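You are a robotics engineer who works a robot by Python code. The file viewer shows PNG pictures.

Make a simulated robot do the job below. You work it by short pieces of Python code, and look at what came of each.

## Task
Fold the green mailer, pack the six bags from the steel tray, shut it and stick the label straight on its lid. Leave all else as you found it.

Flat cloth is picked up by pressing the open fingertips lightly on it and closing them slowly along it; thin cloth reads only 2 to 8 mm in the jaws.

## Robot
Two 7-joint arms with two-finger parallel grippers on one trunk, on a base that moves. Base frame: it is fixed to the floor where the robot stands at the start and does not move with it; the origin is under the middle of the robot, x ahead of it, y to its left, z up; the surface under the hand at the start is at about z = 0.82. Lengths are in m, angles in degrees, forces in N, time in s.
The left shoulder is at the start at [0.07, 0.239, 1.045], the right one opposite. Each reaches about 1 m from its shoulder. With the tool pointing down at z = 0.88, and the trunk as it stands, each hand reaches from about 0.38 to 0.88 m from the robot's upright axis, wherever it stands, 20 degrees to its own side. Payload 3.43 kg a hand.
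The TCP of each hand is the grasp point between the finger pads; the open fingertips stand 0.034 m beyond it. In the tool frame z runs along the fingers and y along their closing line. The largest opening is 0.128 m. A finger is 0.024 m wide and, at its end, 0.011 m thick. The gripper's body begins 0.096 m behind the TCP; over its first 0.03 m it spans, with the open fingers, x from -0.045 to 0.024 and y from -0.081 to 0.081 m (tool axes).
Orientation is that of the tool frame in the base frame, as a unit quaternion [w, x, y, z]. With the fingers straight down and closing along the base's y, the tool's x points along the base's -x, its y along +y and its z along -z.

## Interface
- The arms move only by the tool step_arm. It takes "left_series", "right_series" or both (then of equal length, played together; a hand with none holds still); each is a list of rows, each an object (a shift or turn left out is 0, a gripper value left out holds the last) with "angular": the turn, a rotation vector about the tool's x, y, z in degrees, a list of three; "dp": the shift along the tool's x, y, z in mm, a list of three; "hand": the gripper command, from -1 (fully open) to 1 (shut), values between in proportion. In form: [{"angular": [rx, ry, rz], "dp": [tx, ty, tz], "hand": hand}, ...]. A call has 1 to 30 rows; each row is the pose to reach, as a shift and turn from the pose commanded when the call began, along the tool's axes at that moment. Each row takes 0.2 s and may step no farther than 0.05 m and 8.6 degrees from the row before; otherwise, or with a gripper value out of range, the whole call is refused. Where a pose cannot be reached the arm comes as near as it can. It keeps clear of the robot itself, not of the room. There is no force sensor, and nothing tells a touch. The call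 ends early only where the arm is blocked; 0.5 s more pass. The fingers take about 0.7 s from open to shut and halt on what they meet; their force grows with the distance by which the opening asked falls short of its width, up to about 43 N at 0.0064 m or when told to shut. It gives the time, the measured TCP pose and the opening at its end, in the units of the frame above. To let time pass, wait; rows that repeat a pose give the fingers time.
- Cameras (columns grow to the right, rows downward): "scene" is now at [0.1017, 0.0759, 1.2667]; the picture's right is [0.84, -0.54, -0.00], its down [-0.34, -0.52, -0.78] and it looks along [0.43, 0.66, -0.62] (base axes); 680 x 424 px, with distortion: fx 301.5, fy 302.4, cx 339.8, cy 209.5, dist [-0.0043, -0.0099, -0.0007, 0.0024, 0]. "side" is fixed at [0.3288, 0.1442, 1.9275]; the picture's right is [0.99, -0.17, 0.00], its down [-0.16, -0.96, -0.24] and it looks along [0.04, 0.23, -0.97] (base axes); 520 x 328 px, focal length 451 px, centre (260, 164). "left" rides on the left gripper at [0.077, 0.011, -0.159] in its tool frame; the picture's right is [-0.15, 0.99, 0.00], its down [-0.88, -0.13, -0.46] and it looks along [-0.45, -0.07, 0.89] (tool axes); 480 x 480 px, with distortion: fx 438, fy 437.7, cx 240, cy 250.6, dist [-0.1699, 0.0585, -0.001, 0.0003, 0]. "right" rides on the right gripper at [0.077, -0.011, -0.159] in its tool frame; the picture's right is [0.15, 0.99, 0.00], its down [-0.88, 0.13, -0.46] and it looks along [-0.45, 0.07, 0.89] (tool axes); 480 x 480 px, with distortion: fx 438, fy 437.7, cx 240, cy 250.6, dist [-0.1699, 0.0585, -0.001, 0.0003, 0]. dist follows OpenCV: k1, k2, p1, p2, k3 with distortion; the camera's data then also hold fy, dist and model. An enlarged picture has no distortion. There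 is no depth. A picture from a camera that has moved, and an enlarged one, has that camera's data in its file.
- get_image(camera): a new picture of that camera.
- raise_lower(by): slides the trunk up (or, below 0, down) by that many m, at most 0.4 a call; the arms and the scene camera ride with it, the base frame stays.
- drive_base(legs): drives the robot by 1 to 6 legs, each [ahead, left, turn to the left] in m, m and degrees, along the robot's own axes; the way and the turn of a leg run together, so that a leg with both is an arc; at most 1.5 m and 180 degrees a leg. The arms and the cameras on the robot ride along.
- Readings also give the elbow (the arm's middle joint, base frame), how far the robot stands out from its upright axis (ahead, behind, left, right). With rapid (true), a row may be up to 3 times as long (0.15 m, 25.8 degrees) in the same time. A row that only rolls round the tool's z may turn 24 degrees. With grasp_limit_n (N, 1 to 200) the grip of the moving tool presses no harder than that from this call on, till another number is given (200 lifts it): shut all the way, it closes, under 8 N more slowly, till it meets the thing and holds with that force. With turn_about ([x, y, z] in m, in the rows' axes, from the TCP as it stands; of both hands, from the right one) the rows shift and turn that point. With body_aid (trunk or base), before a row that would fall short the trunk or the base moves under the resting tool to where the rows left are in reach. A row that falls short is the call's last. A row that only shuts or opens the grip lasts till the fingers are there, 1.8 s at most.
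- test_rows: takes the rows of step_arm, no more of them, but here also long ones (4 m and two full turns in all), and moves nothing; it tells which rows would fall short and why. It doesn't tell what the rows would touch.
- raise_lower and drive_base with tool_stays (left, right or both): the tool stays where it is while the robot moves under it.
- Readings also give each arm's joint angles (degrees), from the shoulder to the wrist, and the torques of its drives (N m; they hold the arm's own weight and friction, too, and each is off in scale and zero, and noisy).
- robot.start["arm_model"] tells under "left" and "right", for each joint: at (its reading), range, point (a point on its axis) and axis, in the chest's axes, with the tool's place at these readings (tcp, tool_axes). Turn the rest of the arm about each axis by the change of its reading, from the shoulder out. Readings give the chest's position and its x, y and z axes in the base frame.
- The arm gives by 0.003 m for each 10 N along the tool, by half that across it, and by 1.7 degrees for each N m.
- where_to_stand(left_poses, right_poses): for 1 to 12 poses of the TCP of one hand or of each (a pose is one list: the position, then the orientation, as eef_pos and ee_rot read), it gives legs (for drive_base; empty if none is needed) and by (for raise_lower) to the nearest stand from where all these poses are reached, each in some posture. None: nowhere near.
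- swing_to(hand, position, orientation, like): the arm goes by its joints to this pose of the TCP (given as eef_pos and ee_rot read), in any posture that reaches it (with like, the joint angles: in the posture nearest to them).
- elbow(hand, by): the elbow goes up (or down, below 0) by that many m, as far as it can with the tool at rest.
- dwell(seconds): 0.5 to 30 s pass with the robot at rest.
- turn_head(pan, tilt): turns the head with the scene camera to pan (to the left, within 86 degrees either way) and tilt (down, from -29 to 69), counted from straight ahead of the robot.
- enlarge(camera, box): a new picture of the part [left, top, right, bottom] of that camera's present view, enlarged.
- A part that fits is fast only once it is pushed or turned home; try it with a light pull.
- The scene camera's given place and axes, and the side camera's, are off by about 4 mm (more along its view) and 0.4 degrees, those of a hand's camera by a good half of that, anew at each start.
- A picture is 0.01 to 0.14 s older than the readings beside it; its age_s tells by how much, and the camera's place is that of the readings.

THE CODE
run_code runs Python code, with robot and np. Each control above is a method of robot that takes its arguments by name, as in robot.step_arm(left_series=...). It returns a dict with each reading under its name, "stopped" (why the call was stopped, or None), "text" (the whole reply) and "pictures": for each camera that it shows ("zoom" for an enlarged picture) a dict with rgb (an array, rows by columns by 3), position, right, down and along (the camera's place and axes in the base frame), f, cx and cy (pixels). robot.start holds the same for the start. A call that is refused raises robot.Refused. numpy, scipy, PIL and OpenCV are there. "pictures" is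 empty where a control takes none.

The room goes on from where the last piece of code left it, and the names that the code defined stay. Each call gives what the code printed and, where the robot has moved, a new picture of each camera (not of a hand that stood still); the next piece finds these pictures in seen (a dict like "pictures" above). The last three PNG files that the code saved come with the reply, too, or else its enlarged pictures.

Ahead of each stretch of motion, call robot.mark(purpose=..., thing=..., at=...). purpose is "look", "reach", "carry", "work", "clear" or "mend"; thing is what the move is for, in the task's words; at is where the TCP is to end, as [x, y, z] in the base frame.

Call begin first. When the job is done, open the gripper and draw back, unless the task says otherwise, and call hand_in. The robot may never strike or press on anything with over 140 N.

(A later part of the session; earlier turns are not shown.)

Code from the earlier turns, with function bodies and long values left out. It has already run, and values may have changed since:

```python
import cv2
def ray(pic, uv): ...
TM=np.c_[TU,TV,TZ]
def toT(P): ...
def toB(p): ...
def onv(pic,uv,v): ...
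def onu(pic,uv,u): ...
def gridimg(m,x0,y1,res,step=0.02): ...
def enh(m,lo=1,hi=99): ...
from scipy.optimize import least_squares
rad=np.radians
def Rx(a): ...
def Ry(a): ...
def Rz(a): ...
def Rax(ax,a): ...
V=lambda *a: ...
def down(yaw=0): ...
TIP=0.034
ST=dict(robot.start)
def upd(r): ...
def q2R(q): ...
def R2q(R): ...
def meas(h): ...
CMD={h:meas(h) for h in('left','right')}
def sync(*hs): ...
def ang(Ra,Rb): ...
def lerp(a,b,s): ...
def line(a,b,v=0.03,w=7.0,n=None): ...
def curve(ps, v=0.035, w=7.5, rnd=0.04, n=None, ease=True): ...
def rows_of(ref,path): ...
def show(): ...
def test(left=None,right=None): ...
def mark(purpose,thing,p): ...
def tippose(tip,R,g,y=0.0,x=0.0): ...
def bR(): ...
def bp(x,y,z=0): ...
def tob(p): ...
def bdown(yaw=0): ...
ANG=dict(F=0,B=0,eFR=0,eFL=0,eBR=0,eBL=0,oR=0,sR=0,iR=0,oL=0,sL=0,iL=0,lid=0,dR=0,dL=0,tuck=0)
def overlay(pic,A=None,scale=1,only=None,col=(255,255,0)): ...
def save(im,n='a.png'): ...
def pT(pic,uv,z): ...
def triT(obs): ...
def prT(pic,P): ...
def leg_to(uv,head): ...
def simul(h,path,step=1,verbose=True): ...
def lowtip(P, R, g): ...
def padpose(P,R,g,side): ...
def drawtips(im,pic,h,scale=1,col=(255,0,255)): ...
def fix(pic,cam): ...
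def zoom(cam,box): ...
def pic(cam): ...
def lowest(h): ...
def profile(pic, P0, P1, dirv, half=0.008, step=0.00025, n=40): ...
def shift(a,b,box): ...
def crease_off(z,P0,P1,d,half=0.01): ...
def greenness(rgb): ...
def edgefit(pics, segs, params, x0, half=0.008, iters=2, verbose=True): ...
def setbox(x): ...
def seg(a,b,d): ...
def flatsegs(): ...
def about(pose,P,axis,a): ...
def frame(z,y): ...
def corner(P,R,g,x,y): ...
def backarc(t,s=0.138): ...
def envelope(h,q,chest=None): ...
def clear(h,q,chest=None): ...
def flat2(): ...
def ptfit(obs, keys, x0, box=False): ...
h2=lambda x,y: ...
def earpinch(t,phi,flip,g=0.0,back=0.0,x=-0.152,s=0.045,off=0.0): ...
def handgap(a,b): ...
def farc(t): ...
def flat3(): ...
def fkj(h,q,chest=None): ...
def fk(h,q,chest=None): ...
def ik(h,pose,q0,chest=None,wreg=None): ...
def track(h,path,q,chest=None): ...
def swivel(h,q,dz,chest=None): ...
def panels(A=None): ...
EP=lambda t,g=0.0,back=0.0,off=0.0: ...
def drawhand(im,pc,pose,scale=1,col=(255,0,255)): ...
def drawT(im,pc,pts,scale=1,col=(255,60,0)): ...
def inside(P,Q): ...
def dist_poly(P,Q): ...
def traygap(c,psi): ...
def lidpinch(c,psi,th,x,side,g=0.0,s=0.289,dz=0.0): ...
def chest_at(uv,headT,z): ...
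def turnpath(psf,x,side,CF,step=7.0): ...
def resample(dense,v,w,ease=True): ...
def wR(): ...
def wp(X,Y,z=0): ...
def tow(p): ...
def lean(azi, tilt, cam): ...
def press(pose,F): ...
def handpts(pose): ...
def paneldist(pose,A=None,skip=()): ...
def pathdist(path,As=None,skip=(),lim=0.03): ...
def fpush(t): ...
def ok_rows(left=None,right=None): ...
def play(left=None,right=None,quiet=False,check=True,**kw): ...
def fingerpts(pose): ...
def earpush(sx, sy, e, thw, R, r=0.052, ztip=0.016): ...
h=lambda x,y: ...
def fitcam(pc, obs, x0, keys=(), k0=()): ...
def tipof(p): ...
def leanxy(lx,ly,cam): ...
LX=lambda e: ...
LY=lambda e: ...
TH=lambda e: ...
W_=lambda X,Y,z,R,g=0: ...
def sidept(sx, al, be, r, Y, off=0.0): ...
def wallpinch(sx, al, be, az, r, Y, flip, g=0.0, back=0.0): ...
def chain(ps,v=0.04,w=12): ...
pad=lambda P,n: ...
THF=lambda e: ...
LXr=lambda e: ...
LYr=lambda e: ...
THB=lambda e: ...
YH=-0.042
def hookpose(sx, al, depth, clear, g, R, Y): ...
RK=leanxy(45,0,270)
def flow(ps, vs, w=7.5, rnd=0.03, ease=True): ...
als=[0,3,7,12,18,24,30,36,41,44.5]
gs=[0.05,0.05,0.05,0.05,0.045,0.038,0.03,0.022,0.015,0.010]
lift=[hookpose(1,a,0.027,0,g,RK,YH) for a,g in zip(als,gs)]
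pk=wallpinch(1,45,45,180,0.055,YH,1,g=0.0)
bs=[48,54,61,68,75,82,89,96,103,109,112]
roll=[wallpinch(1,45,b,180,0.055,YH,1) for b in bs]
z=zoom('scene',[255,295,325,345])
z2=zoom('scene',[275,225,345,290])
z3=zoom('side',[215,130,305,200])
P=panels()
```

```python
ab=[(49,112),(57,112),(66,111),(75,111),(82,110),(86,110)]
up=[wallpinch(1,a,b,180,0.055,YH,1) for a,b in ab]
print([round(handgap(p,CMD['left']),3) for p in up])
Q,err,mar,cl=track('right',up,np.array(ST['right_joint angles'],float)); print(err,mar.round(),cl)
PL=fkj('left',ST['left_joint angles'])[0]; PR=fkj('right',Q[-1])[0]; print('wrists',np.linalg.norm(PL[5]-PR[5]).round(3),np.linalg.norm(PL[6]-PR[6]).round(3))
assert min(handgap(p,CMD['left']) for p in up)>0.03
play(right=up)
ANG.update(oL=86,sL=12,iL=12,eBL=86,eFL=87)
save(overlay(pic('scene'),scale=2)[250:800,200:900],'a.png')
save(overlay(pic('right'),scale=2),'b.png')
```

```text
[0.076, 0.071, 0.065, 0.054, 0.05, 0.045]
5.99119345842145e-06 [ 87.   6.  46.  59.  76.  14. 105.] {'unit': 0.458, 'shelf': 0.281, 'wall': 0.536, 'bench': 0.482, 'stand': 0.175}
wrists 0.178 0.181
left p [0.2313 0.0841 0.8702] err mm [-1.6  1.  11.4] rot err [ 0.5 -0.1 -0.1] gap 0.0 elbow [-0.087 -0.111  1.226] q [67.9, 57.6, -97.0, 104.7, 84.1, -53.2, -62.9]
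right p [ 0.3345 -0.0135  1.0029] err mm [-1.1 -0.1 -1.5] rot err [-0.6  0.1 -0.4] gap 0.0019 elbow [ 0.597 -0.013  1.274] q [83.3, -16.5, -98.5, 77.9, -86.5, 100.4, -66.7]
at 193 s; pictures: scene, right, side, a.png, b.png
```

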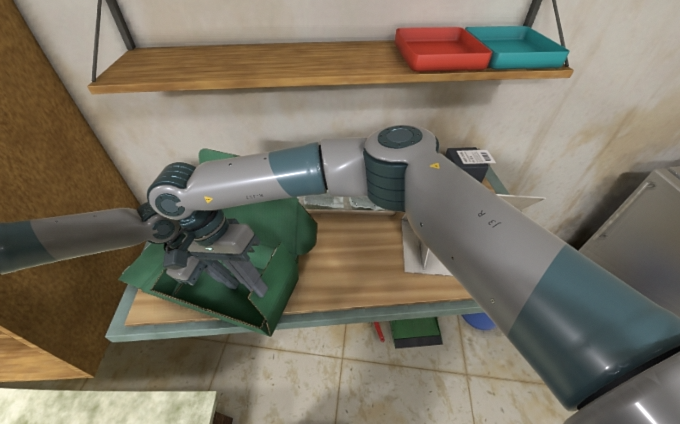

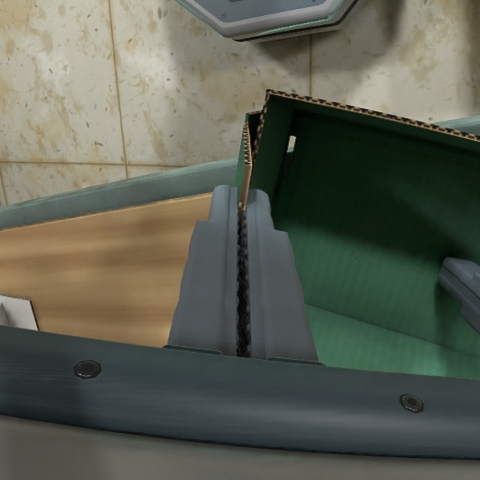

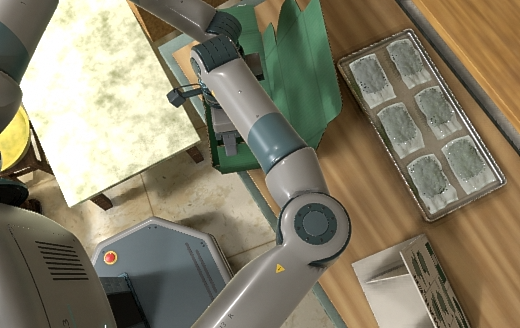

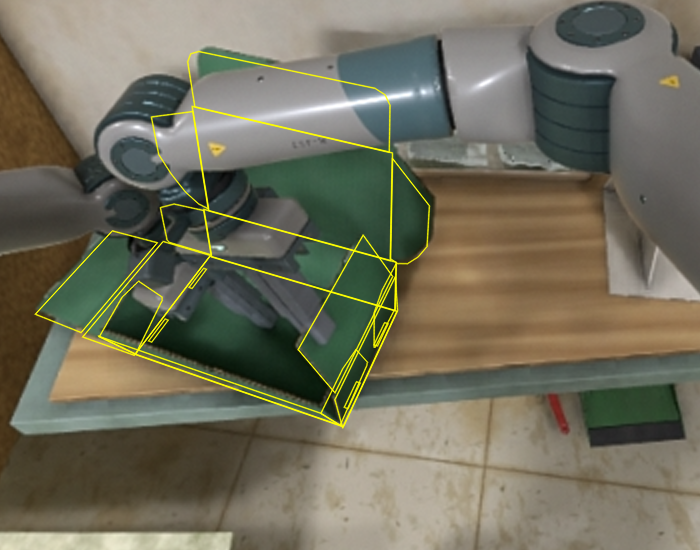

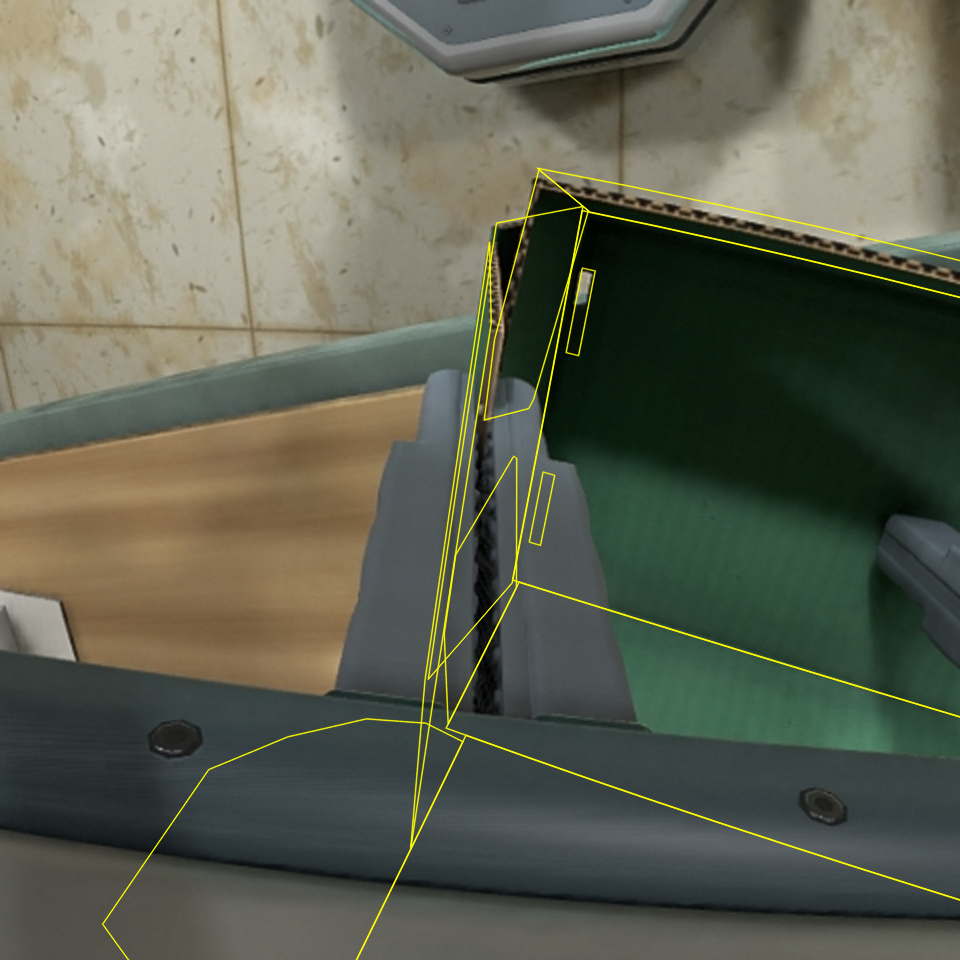

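```python
YS=-0.012
def Bpose(sx,X,z,psi,g,Y=None,ly=-4,cam=270):
    # inner finger's pad tip edge at X (mirrored by sx), z; tool leaning outward by psi
    R=wR()@Rax([1,0,0],-ly)@Rax([0,1,0],sx*psi)@down(cam-270)
    side=1 if (wR().T@R)[0,1]*sx<0 else -1
    return padpose(wp(sx*X,YS if Y is None else Y,z),R,g,side)
print(tipof(CMD['right']))
way=[CMD['right'],Bpose(1,0.124,0.150,-17,0.025,YH,0),Bpose(1,0.150,0.190,-5,0.025,-0.036,-1),Bpose(1,0.240,0.182,22,0.025,-0.02,-3),Bpose(1,0.283,0.112,38,0.025)]
path=flow(way,[0.015,0.018,0.035,0.04,0.03],rnd=[0.01,0.03,0.04])
print(len(path))
for A in[dict(oL=43,sL=14,iL=14),dict(oL=40,sL=7,iL=7),dict(oL=50,sL=15,iL=15)]: print([round(paneldist(p,A)['iL'],3) for p in path])
Q,err,mar,cl=track('right',path,np.array(ST['right_joint angles'],float)); print(err,mar.round(),cl,Q[-1].round())
mark('reach','outer face of the right inner wall',path[-1][0])
play(right=path)
ANG.update(oL=43,sL=14,iL=14,eBL=80,eFL=85,B=72)
save(overlay(pic('scene'),scale=2)[250:800,200:900],'a.png')
save(overlay(pic('right'),scale=2),'b.png')
```

```text
[ 0.1309 -0.042   0.1374]
11
[0.085, 0.078, 0.074, 0.067, 0.054, 0.043, 0.041, 0.036, 0.025, 0.034, 0.044]
[0.105, 0.103, 0.102, 0.094, 0.079, 0.062, 0.05, 0.039, 0.026, 0.012, 0.017]
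[0.065, 0.055, 0.052, 0.047, 0.039, 0.036, 0.036, 0.034, 0.039, 0.056, 0.064]
0.0003195157601286023 [ 83.   7.  49.   6.  21.  15. 106.] {'unit': 0.463, 'shelf': 0.278, 'wall': 0.538, 'bench': 0.495, 'stand': 0.145} [  64.   40.  -97.  138. -143.   57.  -58.]
left p [0.2316 0.0841 0.8702] err mm [-1.4  1.  11.4] rot err [ 0.6  0.1 -0.1] gap 0.0 elbow [-0.087 -0.111  1.226] q [67.9, 57.7, -97.0, 104.6, 84.2, -53.2, -63.1]
right p [ 0.5241 -0.0648  0.9654] err mm [-1.7 -1.5 -0.7] rot err [-0.   0.2 -0.1] gap 0.0239 elbow [ 0.991 -0.143  1.163] q [62.8, 40.3, -95.3, 138.2, -143.4, 58.6, -58.3]
at 196 s; pictures: scene, right, side, a.png, b.png
```

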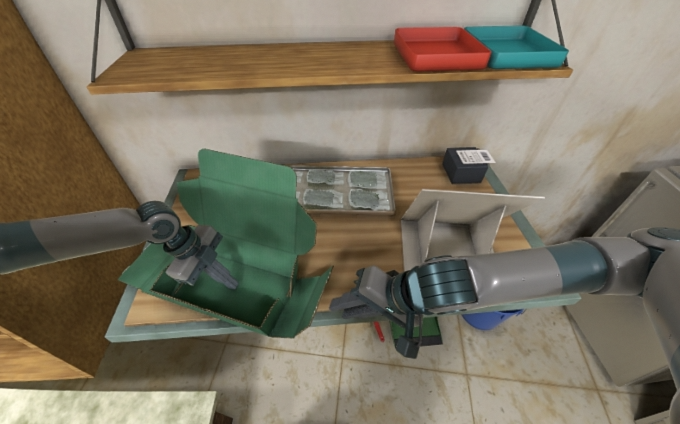

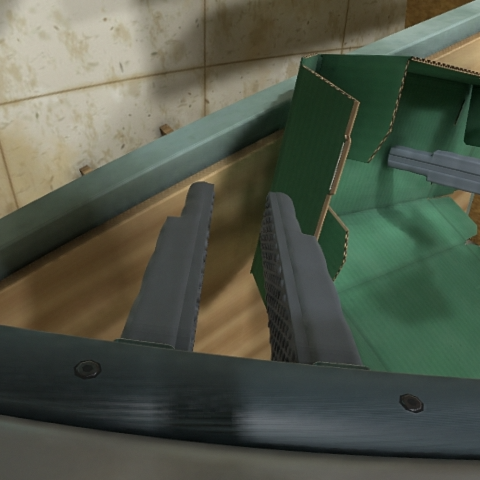

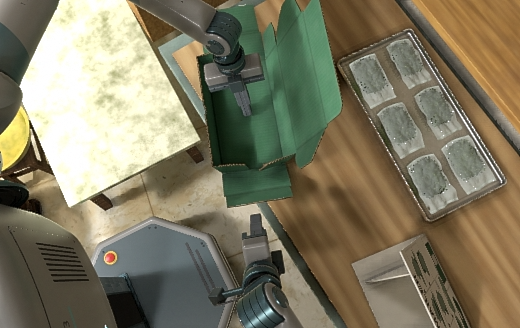

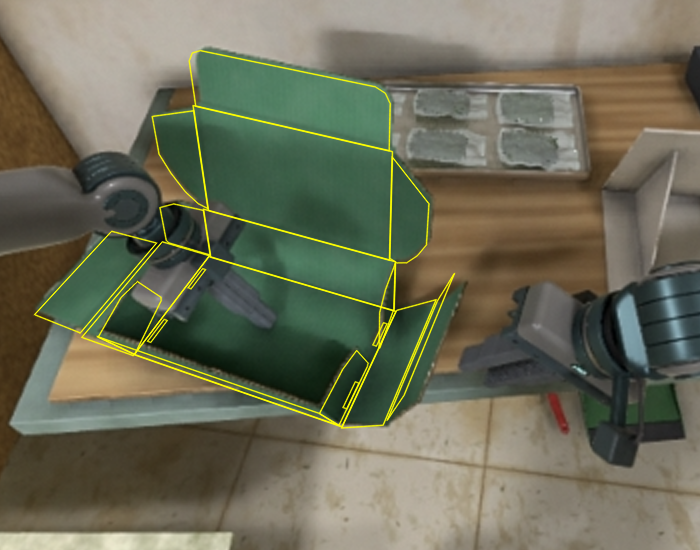

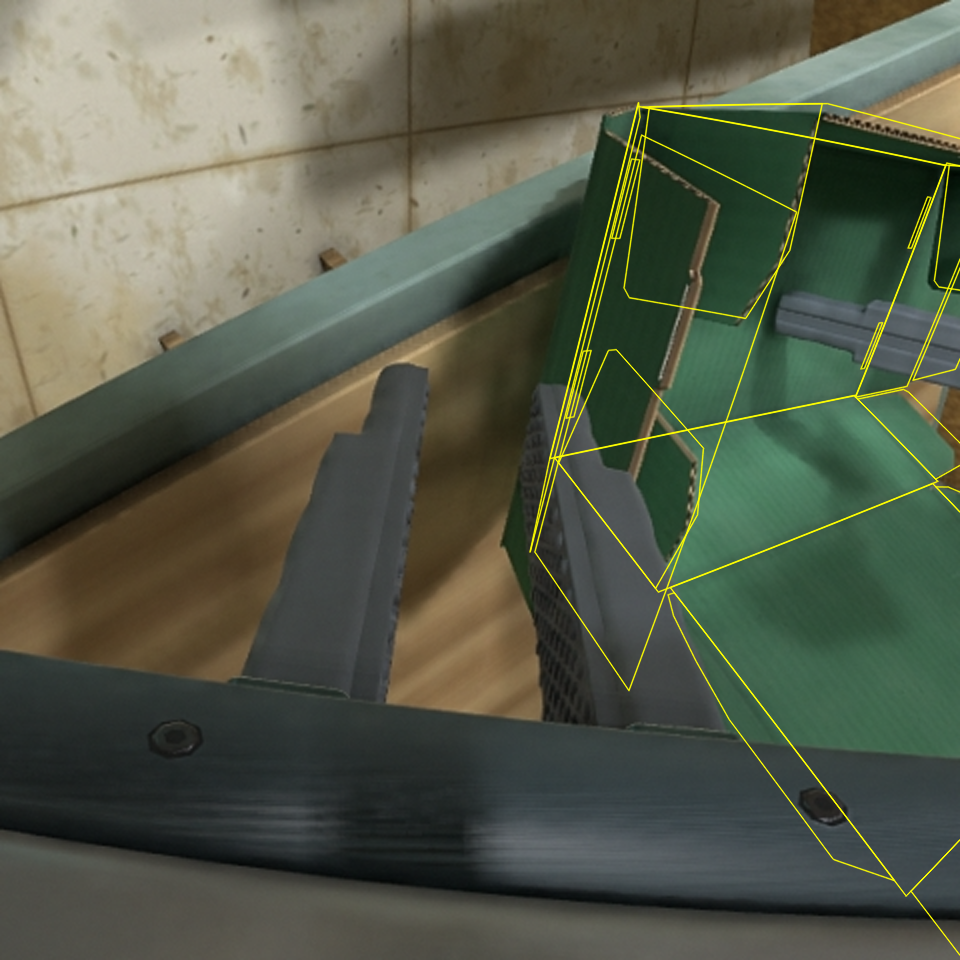

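```python
pr=pic('right'); P=panels(); print([tow(p).round(3) for p in P['oL']],[tow(p).round(3) for p in P['iL']])
def fitside(m,obs,x0):
    def f(x):
        P=panels({'o'+m:x[0],'s'+m:x[1]/2,'i'+m:x[1]/2}); out=[]
        for pc,uv,n,i in obs:
            d=ray(pc,uv)[0]@TM; r=P[n][i]-toT(pc['position']); out+=list(r-d*(r@d))
        return np.array(out)*1000
    s=least_squares(f,x0); print(s.x.round(1),s.fun.round(1)); ANG.update({'o'+m:s.x[0],'s'+m:s.x[1]/2,'i'+m:s.x[1]/2}); return s.x
fitside('L',[(pr,h(604,115),'oL',2),(pr,h(713,202),'iL',2),(pr,h(502,546),'oL',1)],[40,25])
def straddle(sx,al,be,r,psi,g=None,extra=0.0,Y=None,ly=-4):
    # inner finger touches the inner wall's outer face r from its crease; with g None the outer finger backs the outer wall
    u=lambda a:np.array([np.cos(rad(a)),np.sin(rad(a))])
    T=np.array([0.145,-0.0015])+u(al)*0.081; I=T+u((al+be)/2)*0.0065; n=u(be-90)
    yb=u(180-psi); ub=u(90-psi)          # toward the inner finger's back, up the finger
    cs=[np.zeros(2),yb*0.0105,yb*0.016+ub*0.035]
    Pb=I+u(be)*r-yb*0.005*(1 if be<200 else max(0,(240-be)/40)); Pb=Pb+n*(0.0015-min((Pb+c-I)@n for c in cs))
    if g is None:
        no=u(al-90); O=np.array([0.145,-0.0015])+no*0.0015
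        g1=((O-Pb)@no)/(-yb@no); g2=(T+no*0.0015-Pb)@(-yb); g=max(g1,g2)+extra
    return Bpose(sx,Pb[0],Pb[1],psi,g,Y,ly)
plan=[(38,63,.043,40,.025,0),(50,84,.043,40,.04,0),(62,106,.043,40,.06,0),(72,127,.043,40,.078,0),(78,145,.043,40,.082,0),(82,160,.043,38,None,.010),(84,175,.043,31,None,.003),(85,190,.043,23,None,.001),(86,205,.043,15,None,0),(87,220,.044,9,None,0),(88,235,.046,5,None,0),(89,250,.049,2,None,0),(90,262,.052,0,None,0),(90,270,.053,0,None,0)]
SP=[straddle(1,*p) for p in plan]
for p,s in zip(plan,SP):
    A=dict(oL=p[0],sL=(p[1]-p[0])/2,iL=(p[1]-p[0])/2); d=paneldist(s,A)
    tipA=tow(s[0]+s[1]@V(0,-s[2]/2,TIP))
    print(p[:2],'gap',round(s[2],4),'A tip',tipA.round(3),{k:round(v,3) for k,v in d.items() if v<0.03},round(handgap(s,CMD['left']),3))
Q,err,mar,cl=track('right',chain([CMD['right']]+SP),np.array(ST['right_joint angles'],float)); print(err,mar.round(),cl,Q[-1].round())
```

```text
[array([0.145, 0.081, 0.   ]), array([0.204, 0.081, 0.055]), array([ 0.204, -0.081,  0.055]), array([ 0.145, -0.081,  0.   ])] [array([0.208, 0.076, 0.061]), array([0.233, 0.073, 0.135]), array([ 0.233, -0.074,  0.135]), array([ 0.208, -0.076,  0.061])]
[35.4 29. ] [-0.8 -1.7 -0.1 -0.9 -1.9 -0.3 -0.7 -0.5 -0.2]
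(38, 63) gap 0.025 A tip [ 0.262 -0.011  0.069] {'iL': 0.001} 0.236
(50, 84) gap 0.04 A tip [ 0.245 -0.01   0.08 ] {'iL': 0.001} 0.206
(62, 106) gap 0.06 A tip [ 0.226 -0.009  0.077] {'iL': 0.001} 0.171
(72, 127) gap 0.078 A tip [ 0.209 -0.009  0.065] {'iL': 0.0} 0.14
(78, 145) gap 0.082 A tip [ 0.192 -0.008  0.054] {'iL': 0.0} 0.121
(82, 160) gap 0.0593 A tip [ 0.164 -0.009  0.062] {'eFL': 0.016, 'eBL': 0.021, 'oL': 0.01, 'iL': 0.001} 0.111
(84, 175) gap 0.0523 A tip [ 0.156 -0.01   0.062] {'eFL': 0.008, 'eBL': 0.019, 'oL': 0.004, 'iL': 0.001} 0.107
(85, 190) gap 0.0478 A tip [ 0.153 -0.011  0.06 ] {'eFL': 0.005, 'eBL': 0.019, 'oL': 0.003, 'iL': 0.001} 0.108
(86, 205) gap 0.0433 A tip [ 0.151 -0.011  0.056] {'eFL': 0.003, 'eBL': 0.019, 'oL': 0.002, 'iL': 0.001} 0.104
(87, 220) gap 0.0397 A tip [ 0.149 -0.012  0.05 ] {'eFL': 0.001, 'eBL': 0.017, 'oL': 0.002, 'iL': 0.0} 0.087
(88, 235) gap 0.0339 A tip [ 0.148 -0.012  0.042] {'eFL': 0.0, 'eBL': 0.015, 'oL': 0.002, 'iL': 0.0} 0.074
(89, 250) gap 0.0253 A tip [ 0.147 -0.012  0.034] {'eFL': 0.0, 'eBL': 0.013, 'oL': 0.002, 'iL': 0.001} 0.067
(90, 262) gap 0.0167 A tip [ 0.147 -0.012  0.029] {'base': 0.028, 'eFL': 0.001, 'eBL': 0.012, 'oL': 0.001, 'iL': 0.001} 0.064
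(90, 270) gap 0.0095 A tip [ 0.147 -0.012  0.026] {'base': 0.026, 'eFL': 0.001, 'eBL': 0.012, 'oL': 0.001, 'iL': 0.001} 0.066
0.00026230018122523624 [ 98.  19.  47.   9.  17.  31. 109.] {'unit': 0.525, 'shelf': 0.31, 'wall': 0.542, 'bench': 0.418, 'stand': 0.106} [  71.   -3. -100.   93. -113.   84.  -63.]
at 196 s; pictures: none, as the robot has not moved
```

```python
plan[0]=(35,64,.043,40,.025,0)
def rollpath(sx,plan,sub=2):
    SP=[straddle(sx,*p) for p in plan]; G=[s[2] for s in SP]; out=[SP[0]]
    for i in range(len(plan)-1):
        for k in range(1,sub+1):
            t=k/sub; a,b=plan[i],plan[i+1]
            out.append(straddle(sx,*[a[j]*(1-t)+b[j]*t for j in range(4)],G[i]*(1-t)+G[i+1]*t))
    return out
def laggap(path,g0):
    # the fingers answer about one row sooner than the arm
    gs=[g0]+[p[2] for p in path]; return [(p[0],p[1],g) for p,g in zip(path,gs)]+[path[-1]]
RP=rollpath(1,plan); k=2*8
path=line(CMD['right'],RP[0],v=0.022)+RP[1:k+1]
path=laggap(path,CMD['right'][2]); print(len(path))
mark('work','right inner wall of the mailer',RP[-1][0])
play(right=path)
ANG.update(oL=86,sL=59.5,iL=59.5,eBL=87,eFL=88,B=80,F=82)
save(overlay(pic('scene'),scale=2)[250:800,200:900],'a.png')
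pr=pic('right'); save(np.hstack([cv2.resize(pr['rgb'],None,fx=2,fy=2),overlay(pr,scale=2)]),'b.png')
z=zoom('scene',[225,270,325,345]); save(np.hstack([z['rgb'],overlay(z)]),'c.png')
```

```text
20
left p [0.2316 0.084  0.8702] err mm [-1.3  0.9 11.4] rot err [ 0.9  0.3 -0.1] gap 0.0 elbow [-0.086 -0.115  1.226] q [67.6, 57.4, -97.1, 104.1, 83.9, -52.9, -63.3]
right p [0.3616 0.0052 0.9475] err mm [-2.7  0.3 17.7] rot err [0.9 3.  0.1] gap 0.0444 elbow [ 0.762 -0.021  1.188] q [71.3, 6.0, -95.3, 107.8, -122.4, 75.2, -58.1]
at 202 s; pictures: scene, right, side, a.png, b.png, c.png
```

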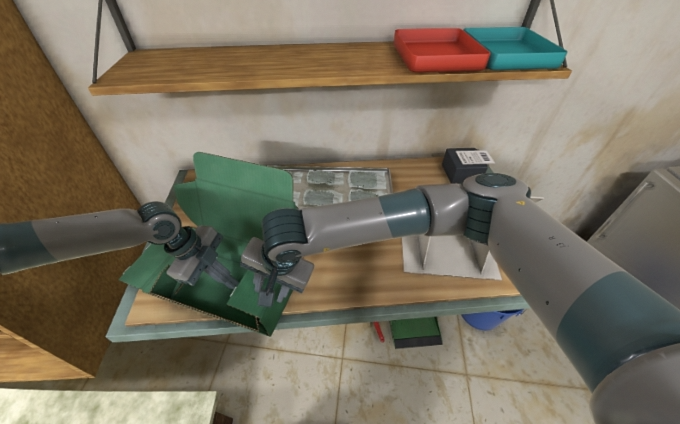

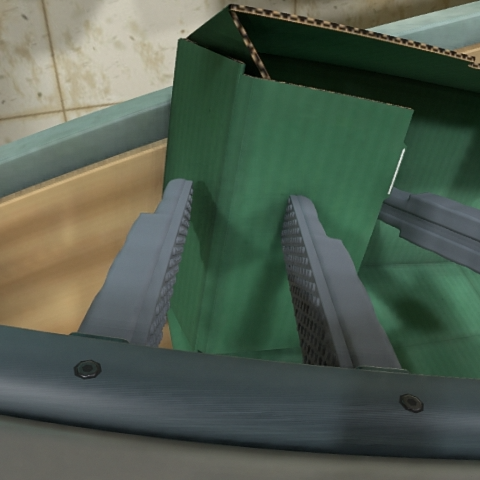

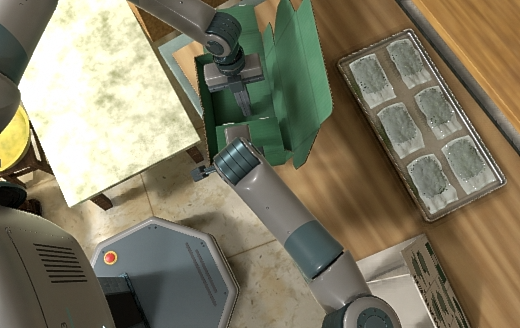

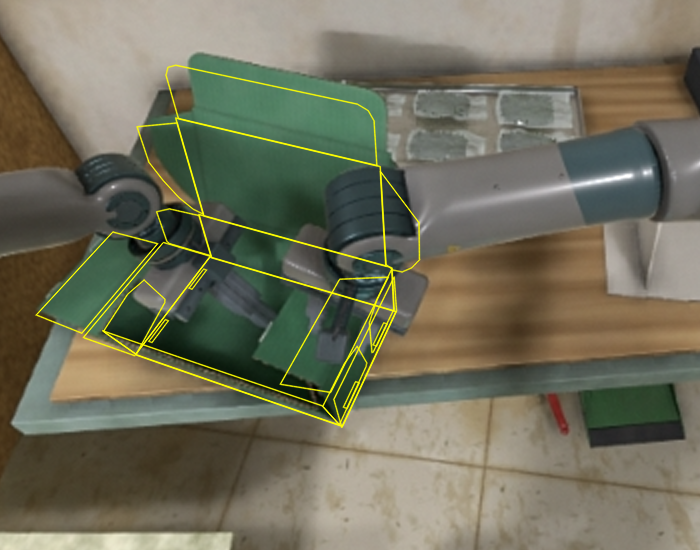

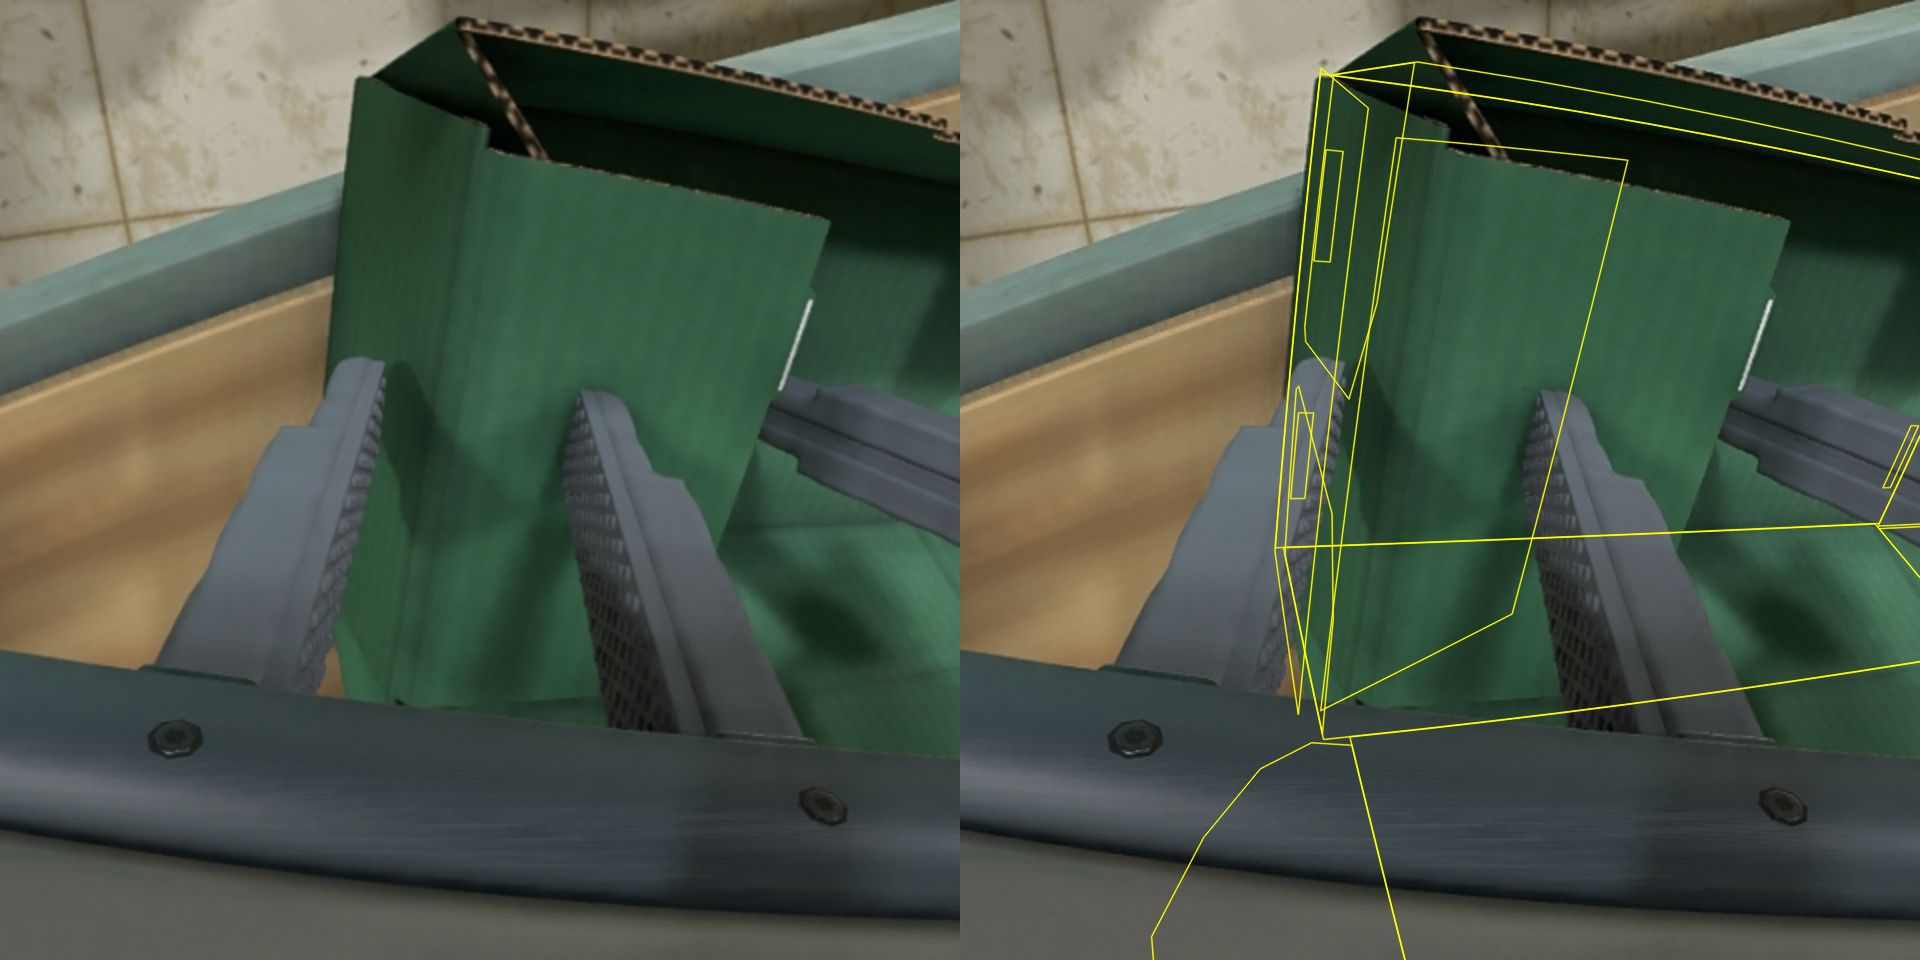

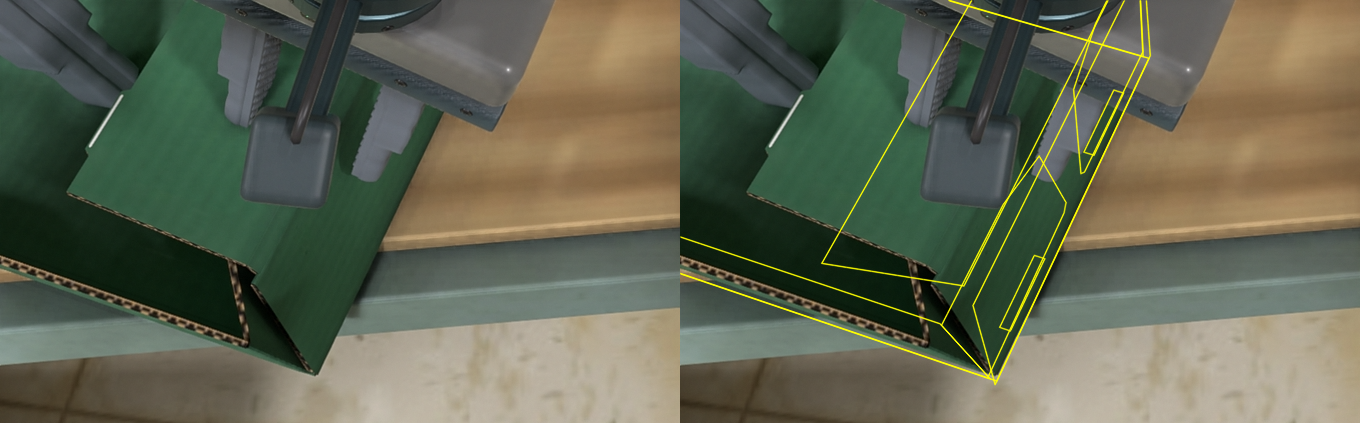

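```python
pr=pic('right'); zc=zoom('scene',[225,270,325,345])
fitside('L',[(pr,h(488,125),'oL',2),(pr,h(829,220),'iL',2),(zc,(254,272),'oL',2),(zc,(68,193),'iL',2)],[100,80])
ANG.update(ptfit([(pr,h(462,23),'F',3),(pr,h(545,158),'eFL',(4,5)),(zc,(246,343),'F',3),(zc,(234,263),'eFL',(4,5))],['F','eFL'],[75,120]))
P=panels(); print([tow(p).round(3) for p in P['F']])
sc=zoom('scene',[170,130,350,290])
for B in(72,): ANG['B']=B
save(overlay(sc,scale=2),'a.png'); save(overlay(pr,scale=2),'b.png')
zs=zoom('side',[185,0,345,190]); save(np.hstack([zs['rgb'],overlay(zs)]),'c.png')
```

```text
[97.3 77.6] [-1.5 -1.6  0.  -2.8 -1.8  1.1  0.3 -6.8 -3.3 -0.9 -2.3 -0.9]
{'F': np.float64(76.9), 'eFL': np.float64(129.9)} [] res [-1.5 -0.1  0.4  0.2  1.9 -0.  -0.4 -0.1]
[array([ 0.142, -0.079,  0.   ]), array([-0.142, -0.079,  0.   ]), array([-0.142, -0.097,  0.079]), array([ 0.142, -0.097,  0.079])]
at 203 s; pictures: a.png, b.png, c.png
```

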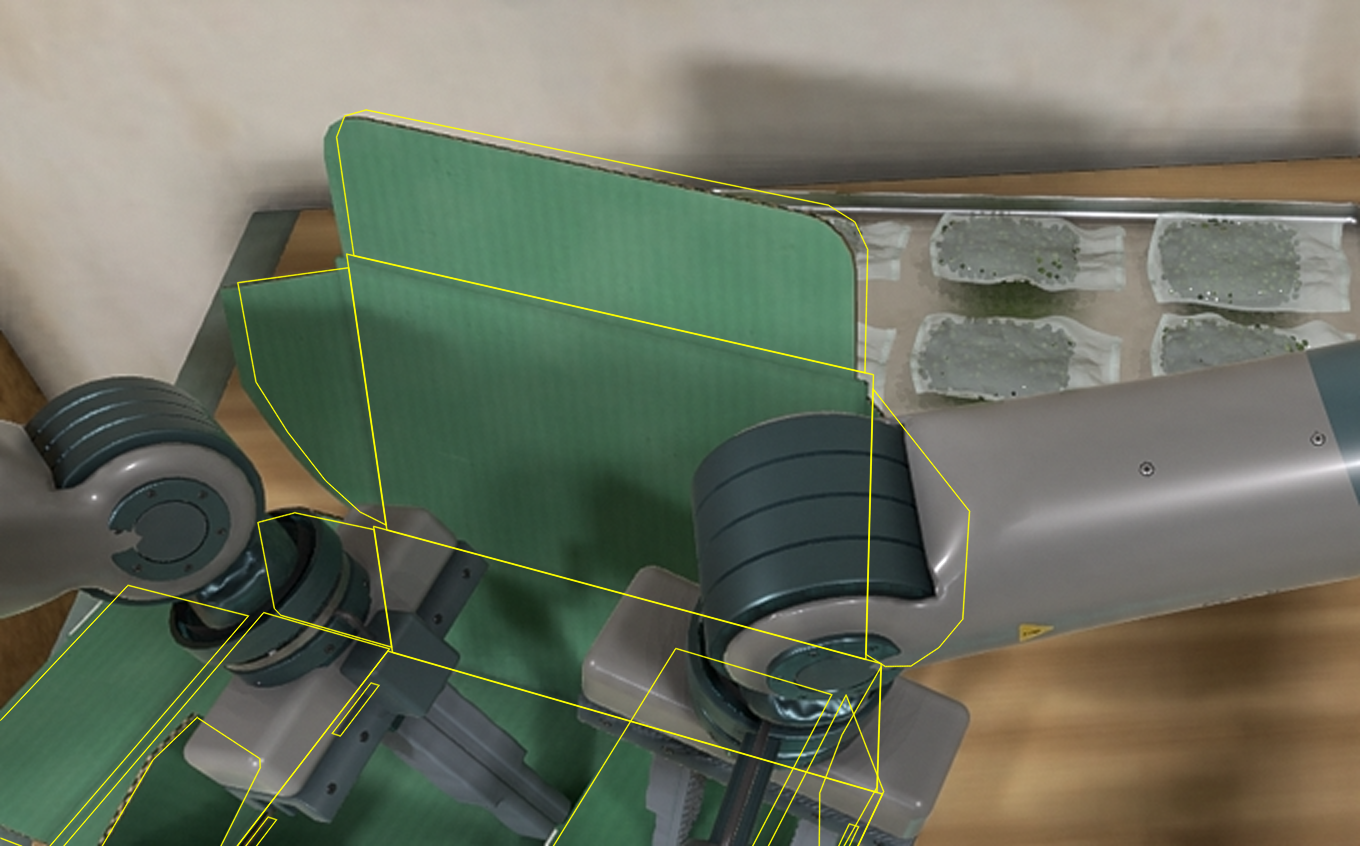

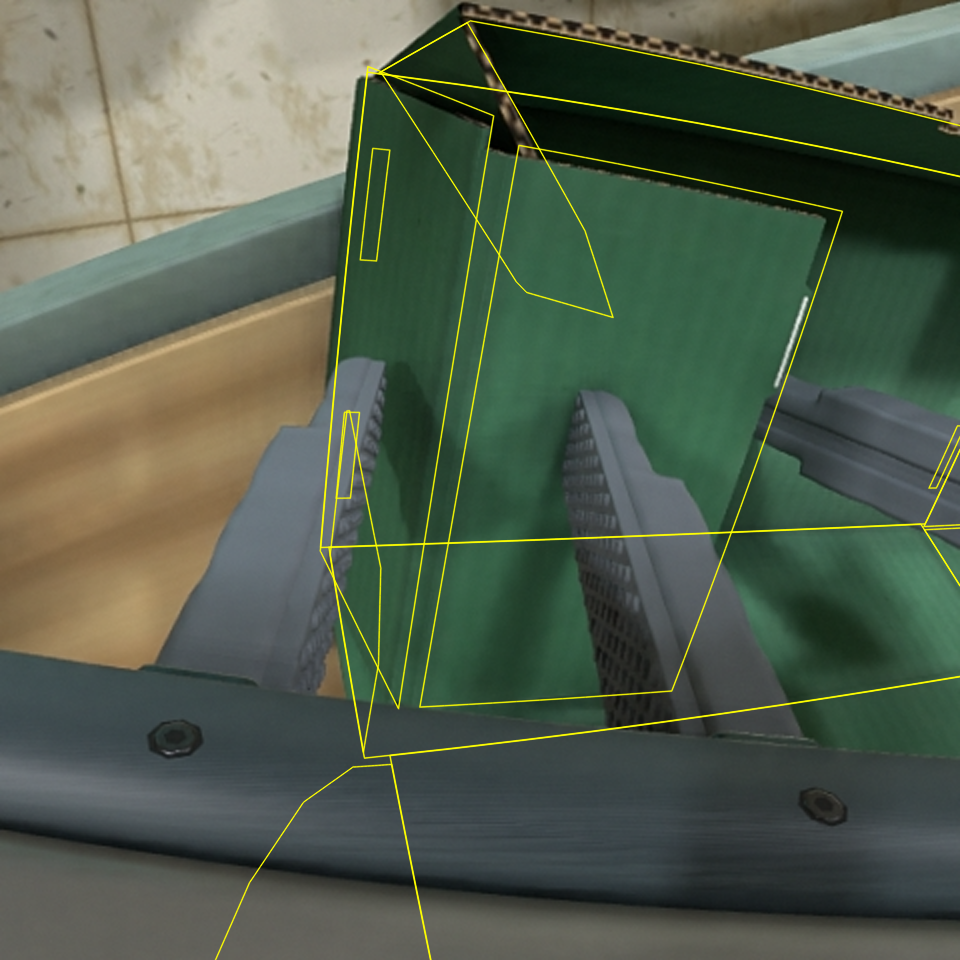

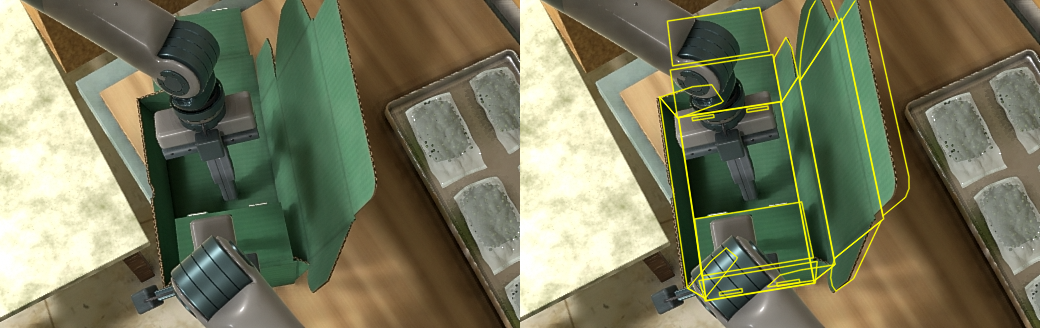

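```python
pr2=pic('right'); save(np.hstack([cv2.resize(pr['rgb'],None,fx=2,fy=2)[:500],cv2.resize(pr2['rgb'],None,fx=2,fy=2)[:500]]),'a.png')
print((pr2['position']-pr['position'])*1000)
```

```text
[0. 0. 0.]
at 203 s; pictures: a.png
```

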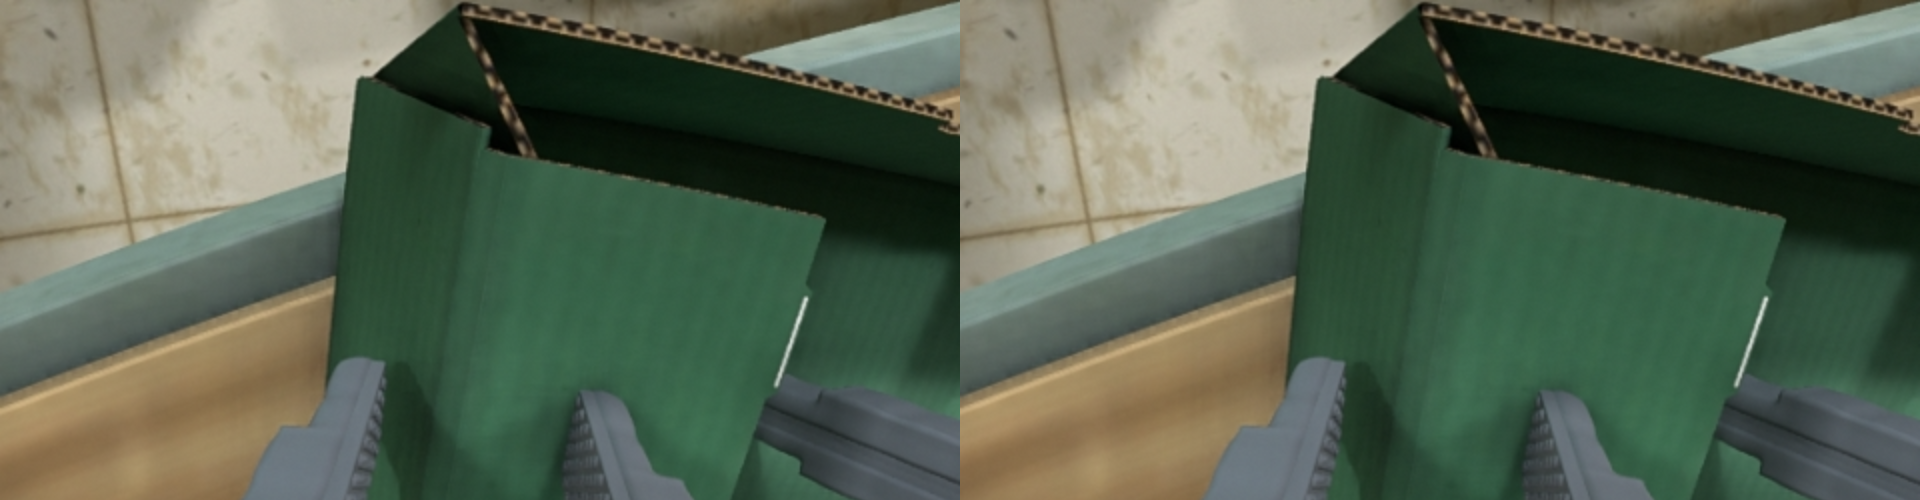

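```python
ANG.update(F=75,B=74,eBL=118,eFL=123)
q0=np.array(ST['left_joint angles'],float); qR=np.array(ST['right_joint angles'],float)
rb=ST['robot x, y, heading']; print(toT(V(rb[0],rb[1],0)),rb[2]-23)
def leftear(lx0,ly0,r=0.05):
    LX=lambda e:np.interp(e,[0,40,80,120,157],[lx0,lx0,-30,-18,-10]); LY=lambda e:np.interp(e,[0,40,80,120,157],[ly0,min(ly0,-10),-14,-13,-16])
    TH=lambda e:np.interp(e,[0,15,40,80,120,157],[76,80,82,80,78,78])
    es=list(np.arange(0,158,2.5)); D=[earpush(-1,1,e,TH(e),leanxy(LX(e),LY(e),180),r=r) for e in es]
    R0=leanxy(lx0,ly0,180); b0=earpush(-1,1,0,73,R0,r=r); b0=(b0[0]+wR()@V(0,0.010,0),b0[1],0)
    return es,D,b0,R0,TH
for uv,hd,z in[((0.464,-0.474),-5.7,1.328),((0.464,-0.474),-5.7,1.25),((0.464,-0.43),-5.7,1.328),((0.464,-0.41),-5.7,1.328),((0.464,-0.39),-5.7,1.328)]:
    ch=chest_at(uv,hd,z); print(uv,z)
    for lx,ly in[(-36,0),(-36,-10),(-34,-18)]:
        es,D,b0,R0,TH=leftear(lx,ly)
        pth=chain([CMD['left'],W_(-0.24,0.04,0.02,R0),W_(-0.24,tipof(b0)[1],0.012,R0),b0])+D[::6]
        Q,err,mar,cl=track('left',pth,q0,ch); print('  L',lx,ly,round(err,3),mar.round(),cl['unit'],tipof(b0).round(3))
    Q,err,mar,cl=track('right',chain([CMD['right'],RP[8]])+RP[8:],qR,ch); print('  R',round(err,3),mar.round(),cl['stand'])
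```

```text
[ 0.4677 -0.4709  0.    ] -5.699999999999999
(0.464, -0.474) 1.328
  L -36 0 0.572 [101.  56.  51.  14.  40.  21.  38.] 0.094 [-0.192  0.125  0.01 ]
  L -36 -10 0.371 [101.  54.  51.   8.  36.  27.  34.] 0.08 [-0.192  0.135  0.008]
  L -34 -18 1.361 [104.  45.  51.   0.  33.  17.  23.] 0.076 [-0.192  0.143  0.005]
  R 0.0 [ 98.  19.  46.  22.  20.  31. 109.] 0.109
(0.464, -0.474) 1.25
  L -36 0 0.301 [89. 56. 46.  8. 35. 14. 38.] 0.091 [-0.192  0.125  0.01 ]
  L -36 -10 0.158 [94. 56. 52.  8. 37. 22. 38.] 0.08 [-0.192  0.135  0.008]
  L -34 -18 0.0 [93. 64. 52. 23. 36. 32. 40.] 0.076 [-0.192  0.143  0.005]
  R 0.0 [ 91.  20.  51.  17.  28.  27. 111.] 0.083
(0.464, -0.43) 1.328
  L -36 0 1.612 [102.  46.  50.   0.  37.  13.  23.] 0.091 [-0.192  0.125  0.01 ]
  L -36 -10 0.006 [101.  57.  48.   8.  35.  26.  32.] 0.08 [-0.192  0.135  0.008]
  L -34 -18 0.0 [100.  70.  47.  35.  33.  42.  40.] 0.076 [-0.192  0.143  0.005]
  R 0.0 [ 99.  19.  45.  16.  14.  29. 116.] 0.07
(0.464, -0.41) 1.328
  L -36 0 1.725 [102.  47.  49.   0.  37.  11.  22.] 0.091 [-0.192  0.125  0.01 ]
  L -36 -10 0.0 [101.  68.  47.  31.  35.  34.  42.] 0.08 [-0.192  0.135  0.008]
  L -34 -18 0.0 [101.  75.  47.  34.  32.  46.  42.] 0.076 [-0.192  0.143  0.005]
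  R 0.0 [100.  19.  45.  14.  11.  28. 119.] 0.052
(0.464, -0.39) 1.328
  L -36 0 0.0 [103.  66.  48.  28.  37.  27.  44.] 0.091 [-0.192  0.125  0.01 ]
  L -36 -10 0.0 [102.  73.  47.  32.  34.  38.  45.] 0.08 [-0.192  0.135  0.008]
  L -34 -18 0.0 [101.  75.  46.  31.  32.  49.  44.] 0.075 [-0.192  0.143  0.005]
  R 0.0 [100.  19.  44.  11.   9.  27. 122.] 0.034
at 203 s; pictures: none, as the robot has not moved
```

```python
mark('mend','right inner wall of the mailer (ease the jam, step nearer)',CMD['right'][0]+V(0,0,0.009))
p=CMD['right']; play(right=[(p[0]+V(0,0,0.005),p[1],p[2]),(p[0]+V(0,0,0.010),p[1],p[2])])
leg=leg_to((0.466,-0.41),13.0); print(leg)
mL0,mR0=meas('left'),meas('right')
r=upd(robot.drive_base(legs=[leg] if np.ndim(leg)==1 else leg,tool_stays='both'))
print(r['stopped'],[l for l in r['text'].split('\n') if l.split(':')[0] not in robot.start and 'joints allow' not in l])
rb=ST['robot x, y, heading']; print(toT(V(rb[0],rb[1],0)),rb[2]-23,ST['time']); show()
print('drift',((meas('left')[0]-mL0[0])*1000).round(1),((meas('right')[0]-mR0[0])*1000).round(1)); print(ST['left_joint torques'],ST['right_joint torques'])
save(overlay(pic('scene'),scale=2),'a.png')
save(np.hstack([overlay(pic('left'),scale=2),overlay(pic('right'),scale=2)]),'b.png')
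```

```text
left p [0.2317 0.0841 0.8702] err mm [-1.3  1.  11.4] rot err [ 0.6  0.1 -0.3] gap 0.0 elbow [-0.084 -0.114  1.224] q [67.7, 57.5, -97.0, 104.4, 84.1, -53.0, -63.2]
right p [0.3613 0.0053 0.9471] err mm [-3.   0.3  7.3] rot err [0.4 1.8 0.1] gap 0.044 elbow [ 0.756 -0.023  1.191] q [71.8, 5.4, -95.4, 107.4, -121.4, 76.3, -58.1]
[0.06015753721433945, 0.009872015254227172, -4.300000000000001]
None []
[ 0.4639 -0.4112  0.    ] -9.9 205.6
left p [0.2318 0.0843 0.8702] err mm [-1.2  1.3 11.4] rot err [ 0.5  0.1 -0.3] gap 0.0 elbow [-0.108 -0.073  1.239] q [63.5, 67.5, -97.6, 117.4, 75.1, -50.0, -53.4]
right p [0.3616 0.0052 0.947 ] err mm [-2.7  0.3  7.2] rot err [ 0.   1.8 -0.2] gap 0.044 elbow [0.756 0.017 1.18 ] q [70.2, 0.8, -97.4, 113.3, -124.0, 79.8, -52.1]
drift [0.1 0.3 0. ] [ 0.3 -0.  -0.1]
[5.27, -0.23, -0.14, 0.29, -0.11, 0.31, 0.3] [14.19, -0.88, -0.61, 1.16, 1.35, 1.49, 0.15]
at 206 s; pictures: scene, side, a.png, b.png
```

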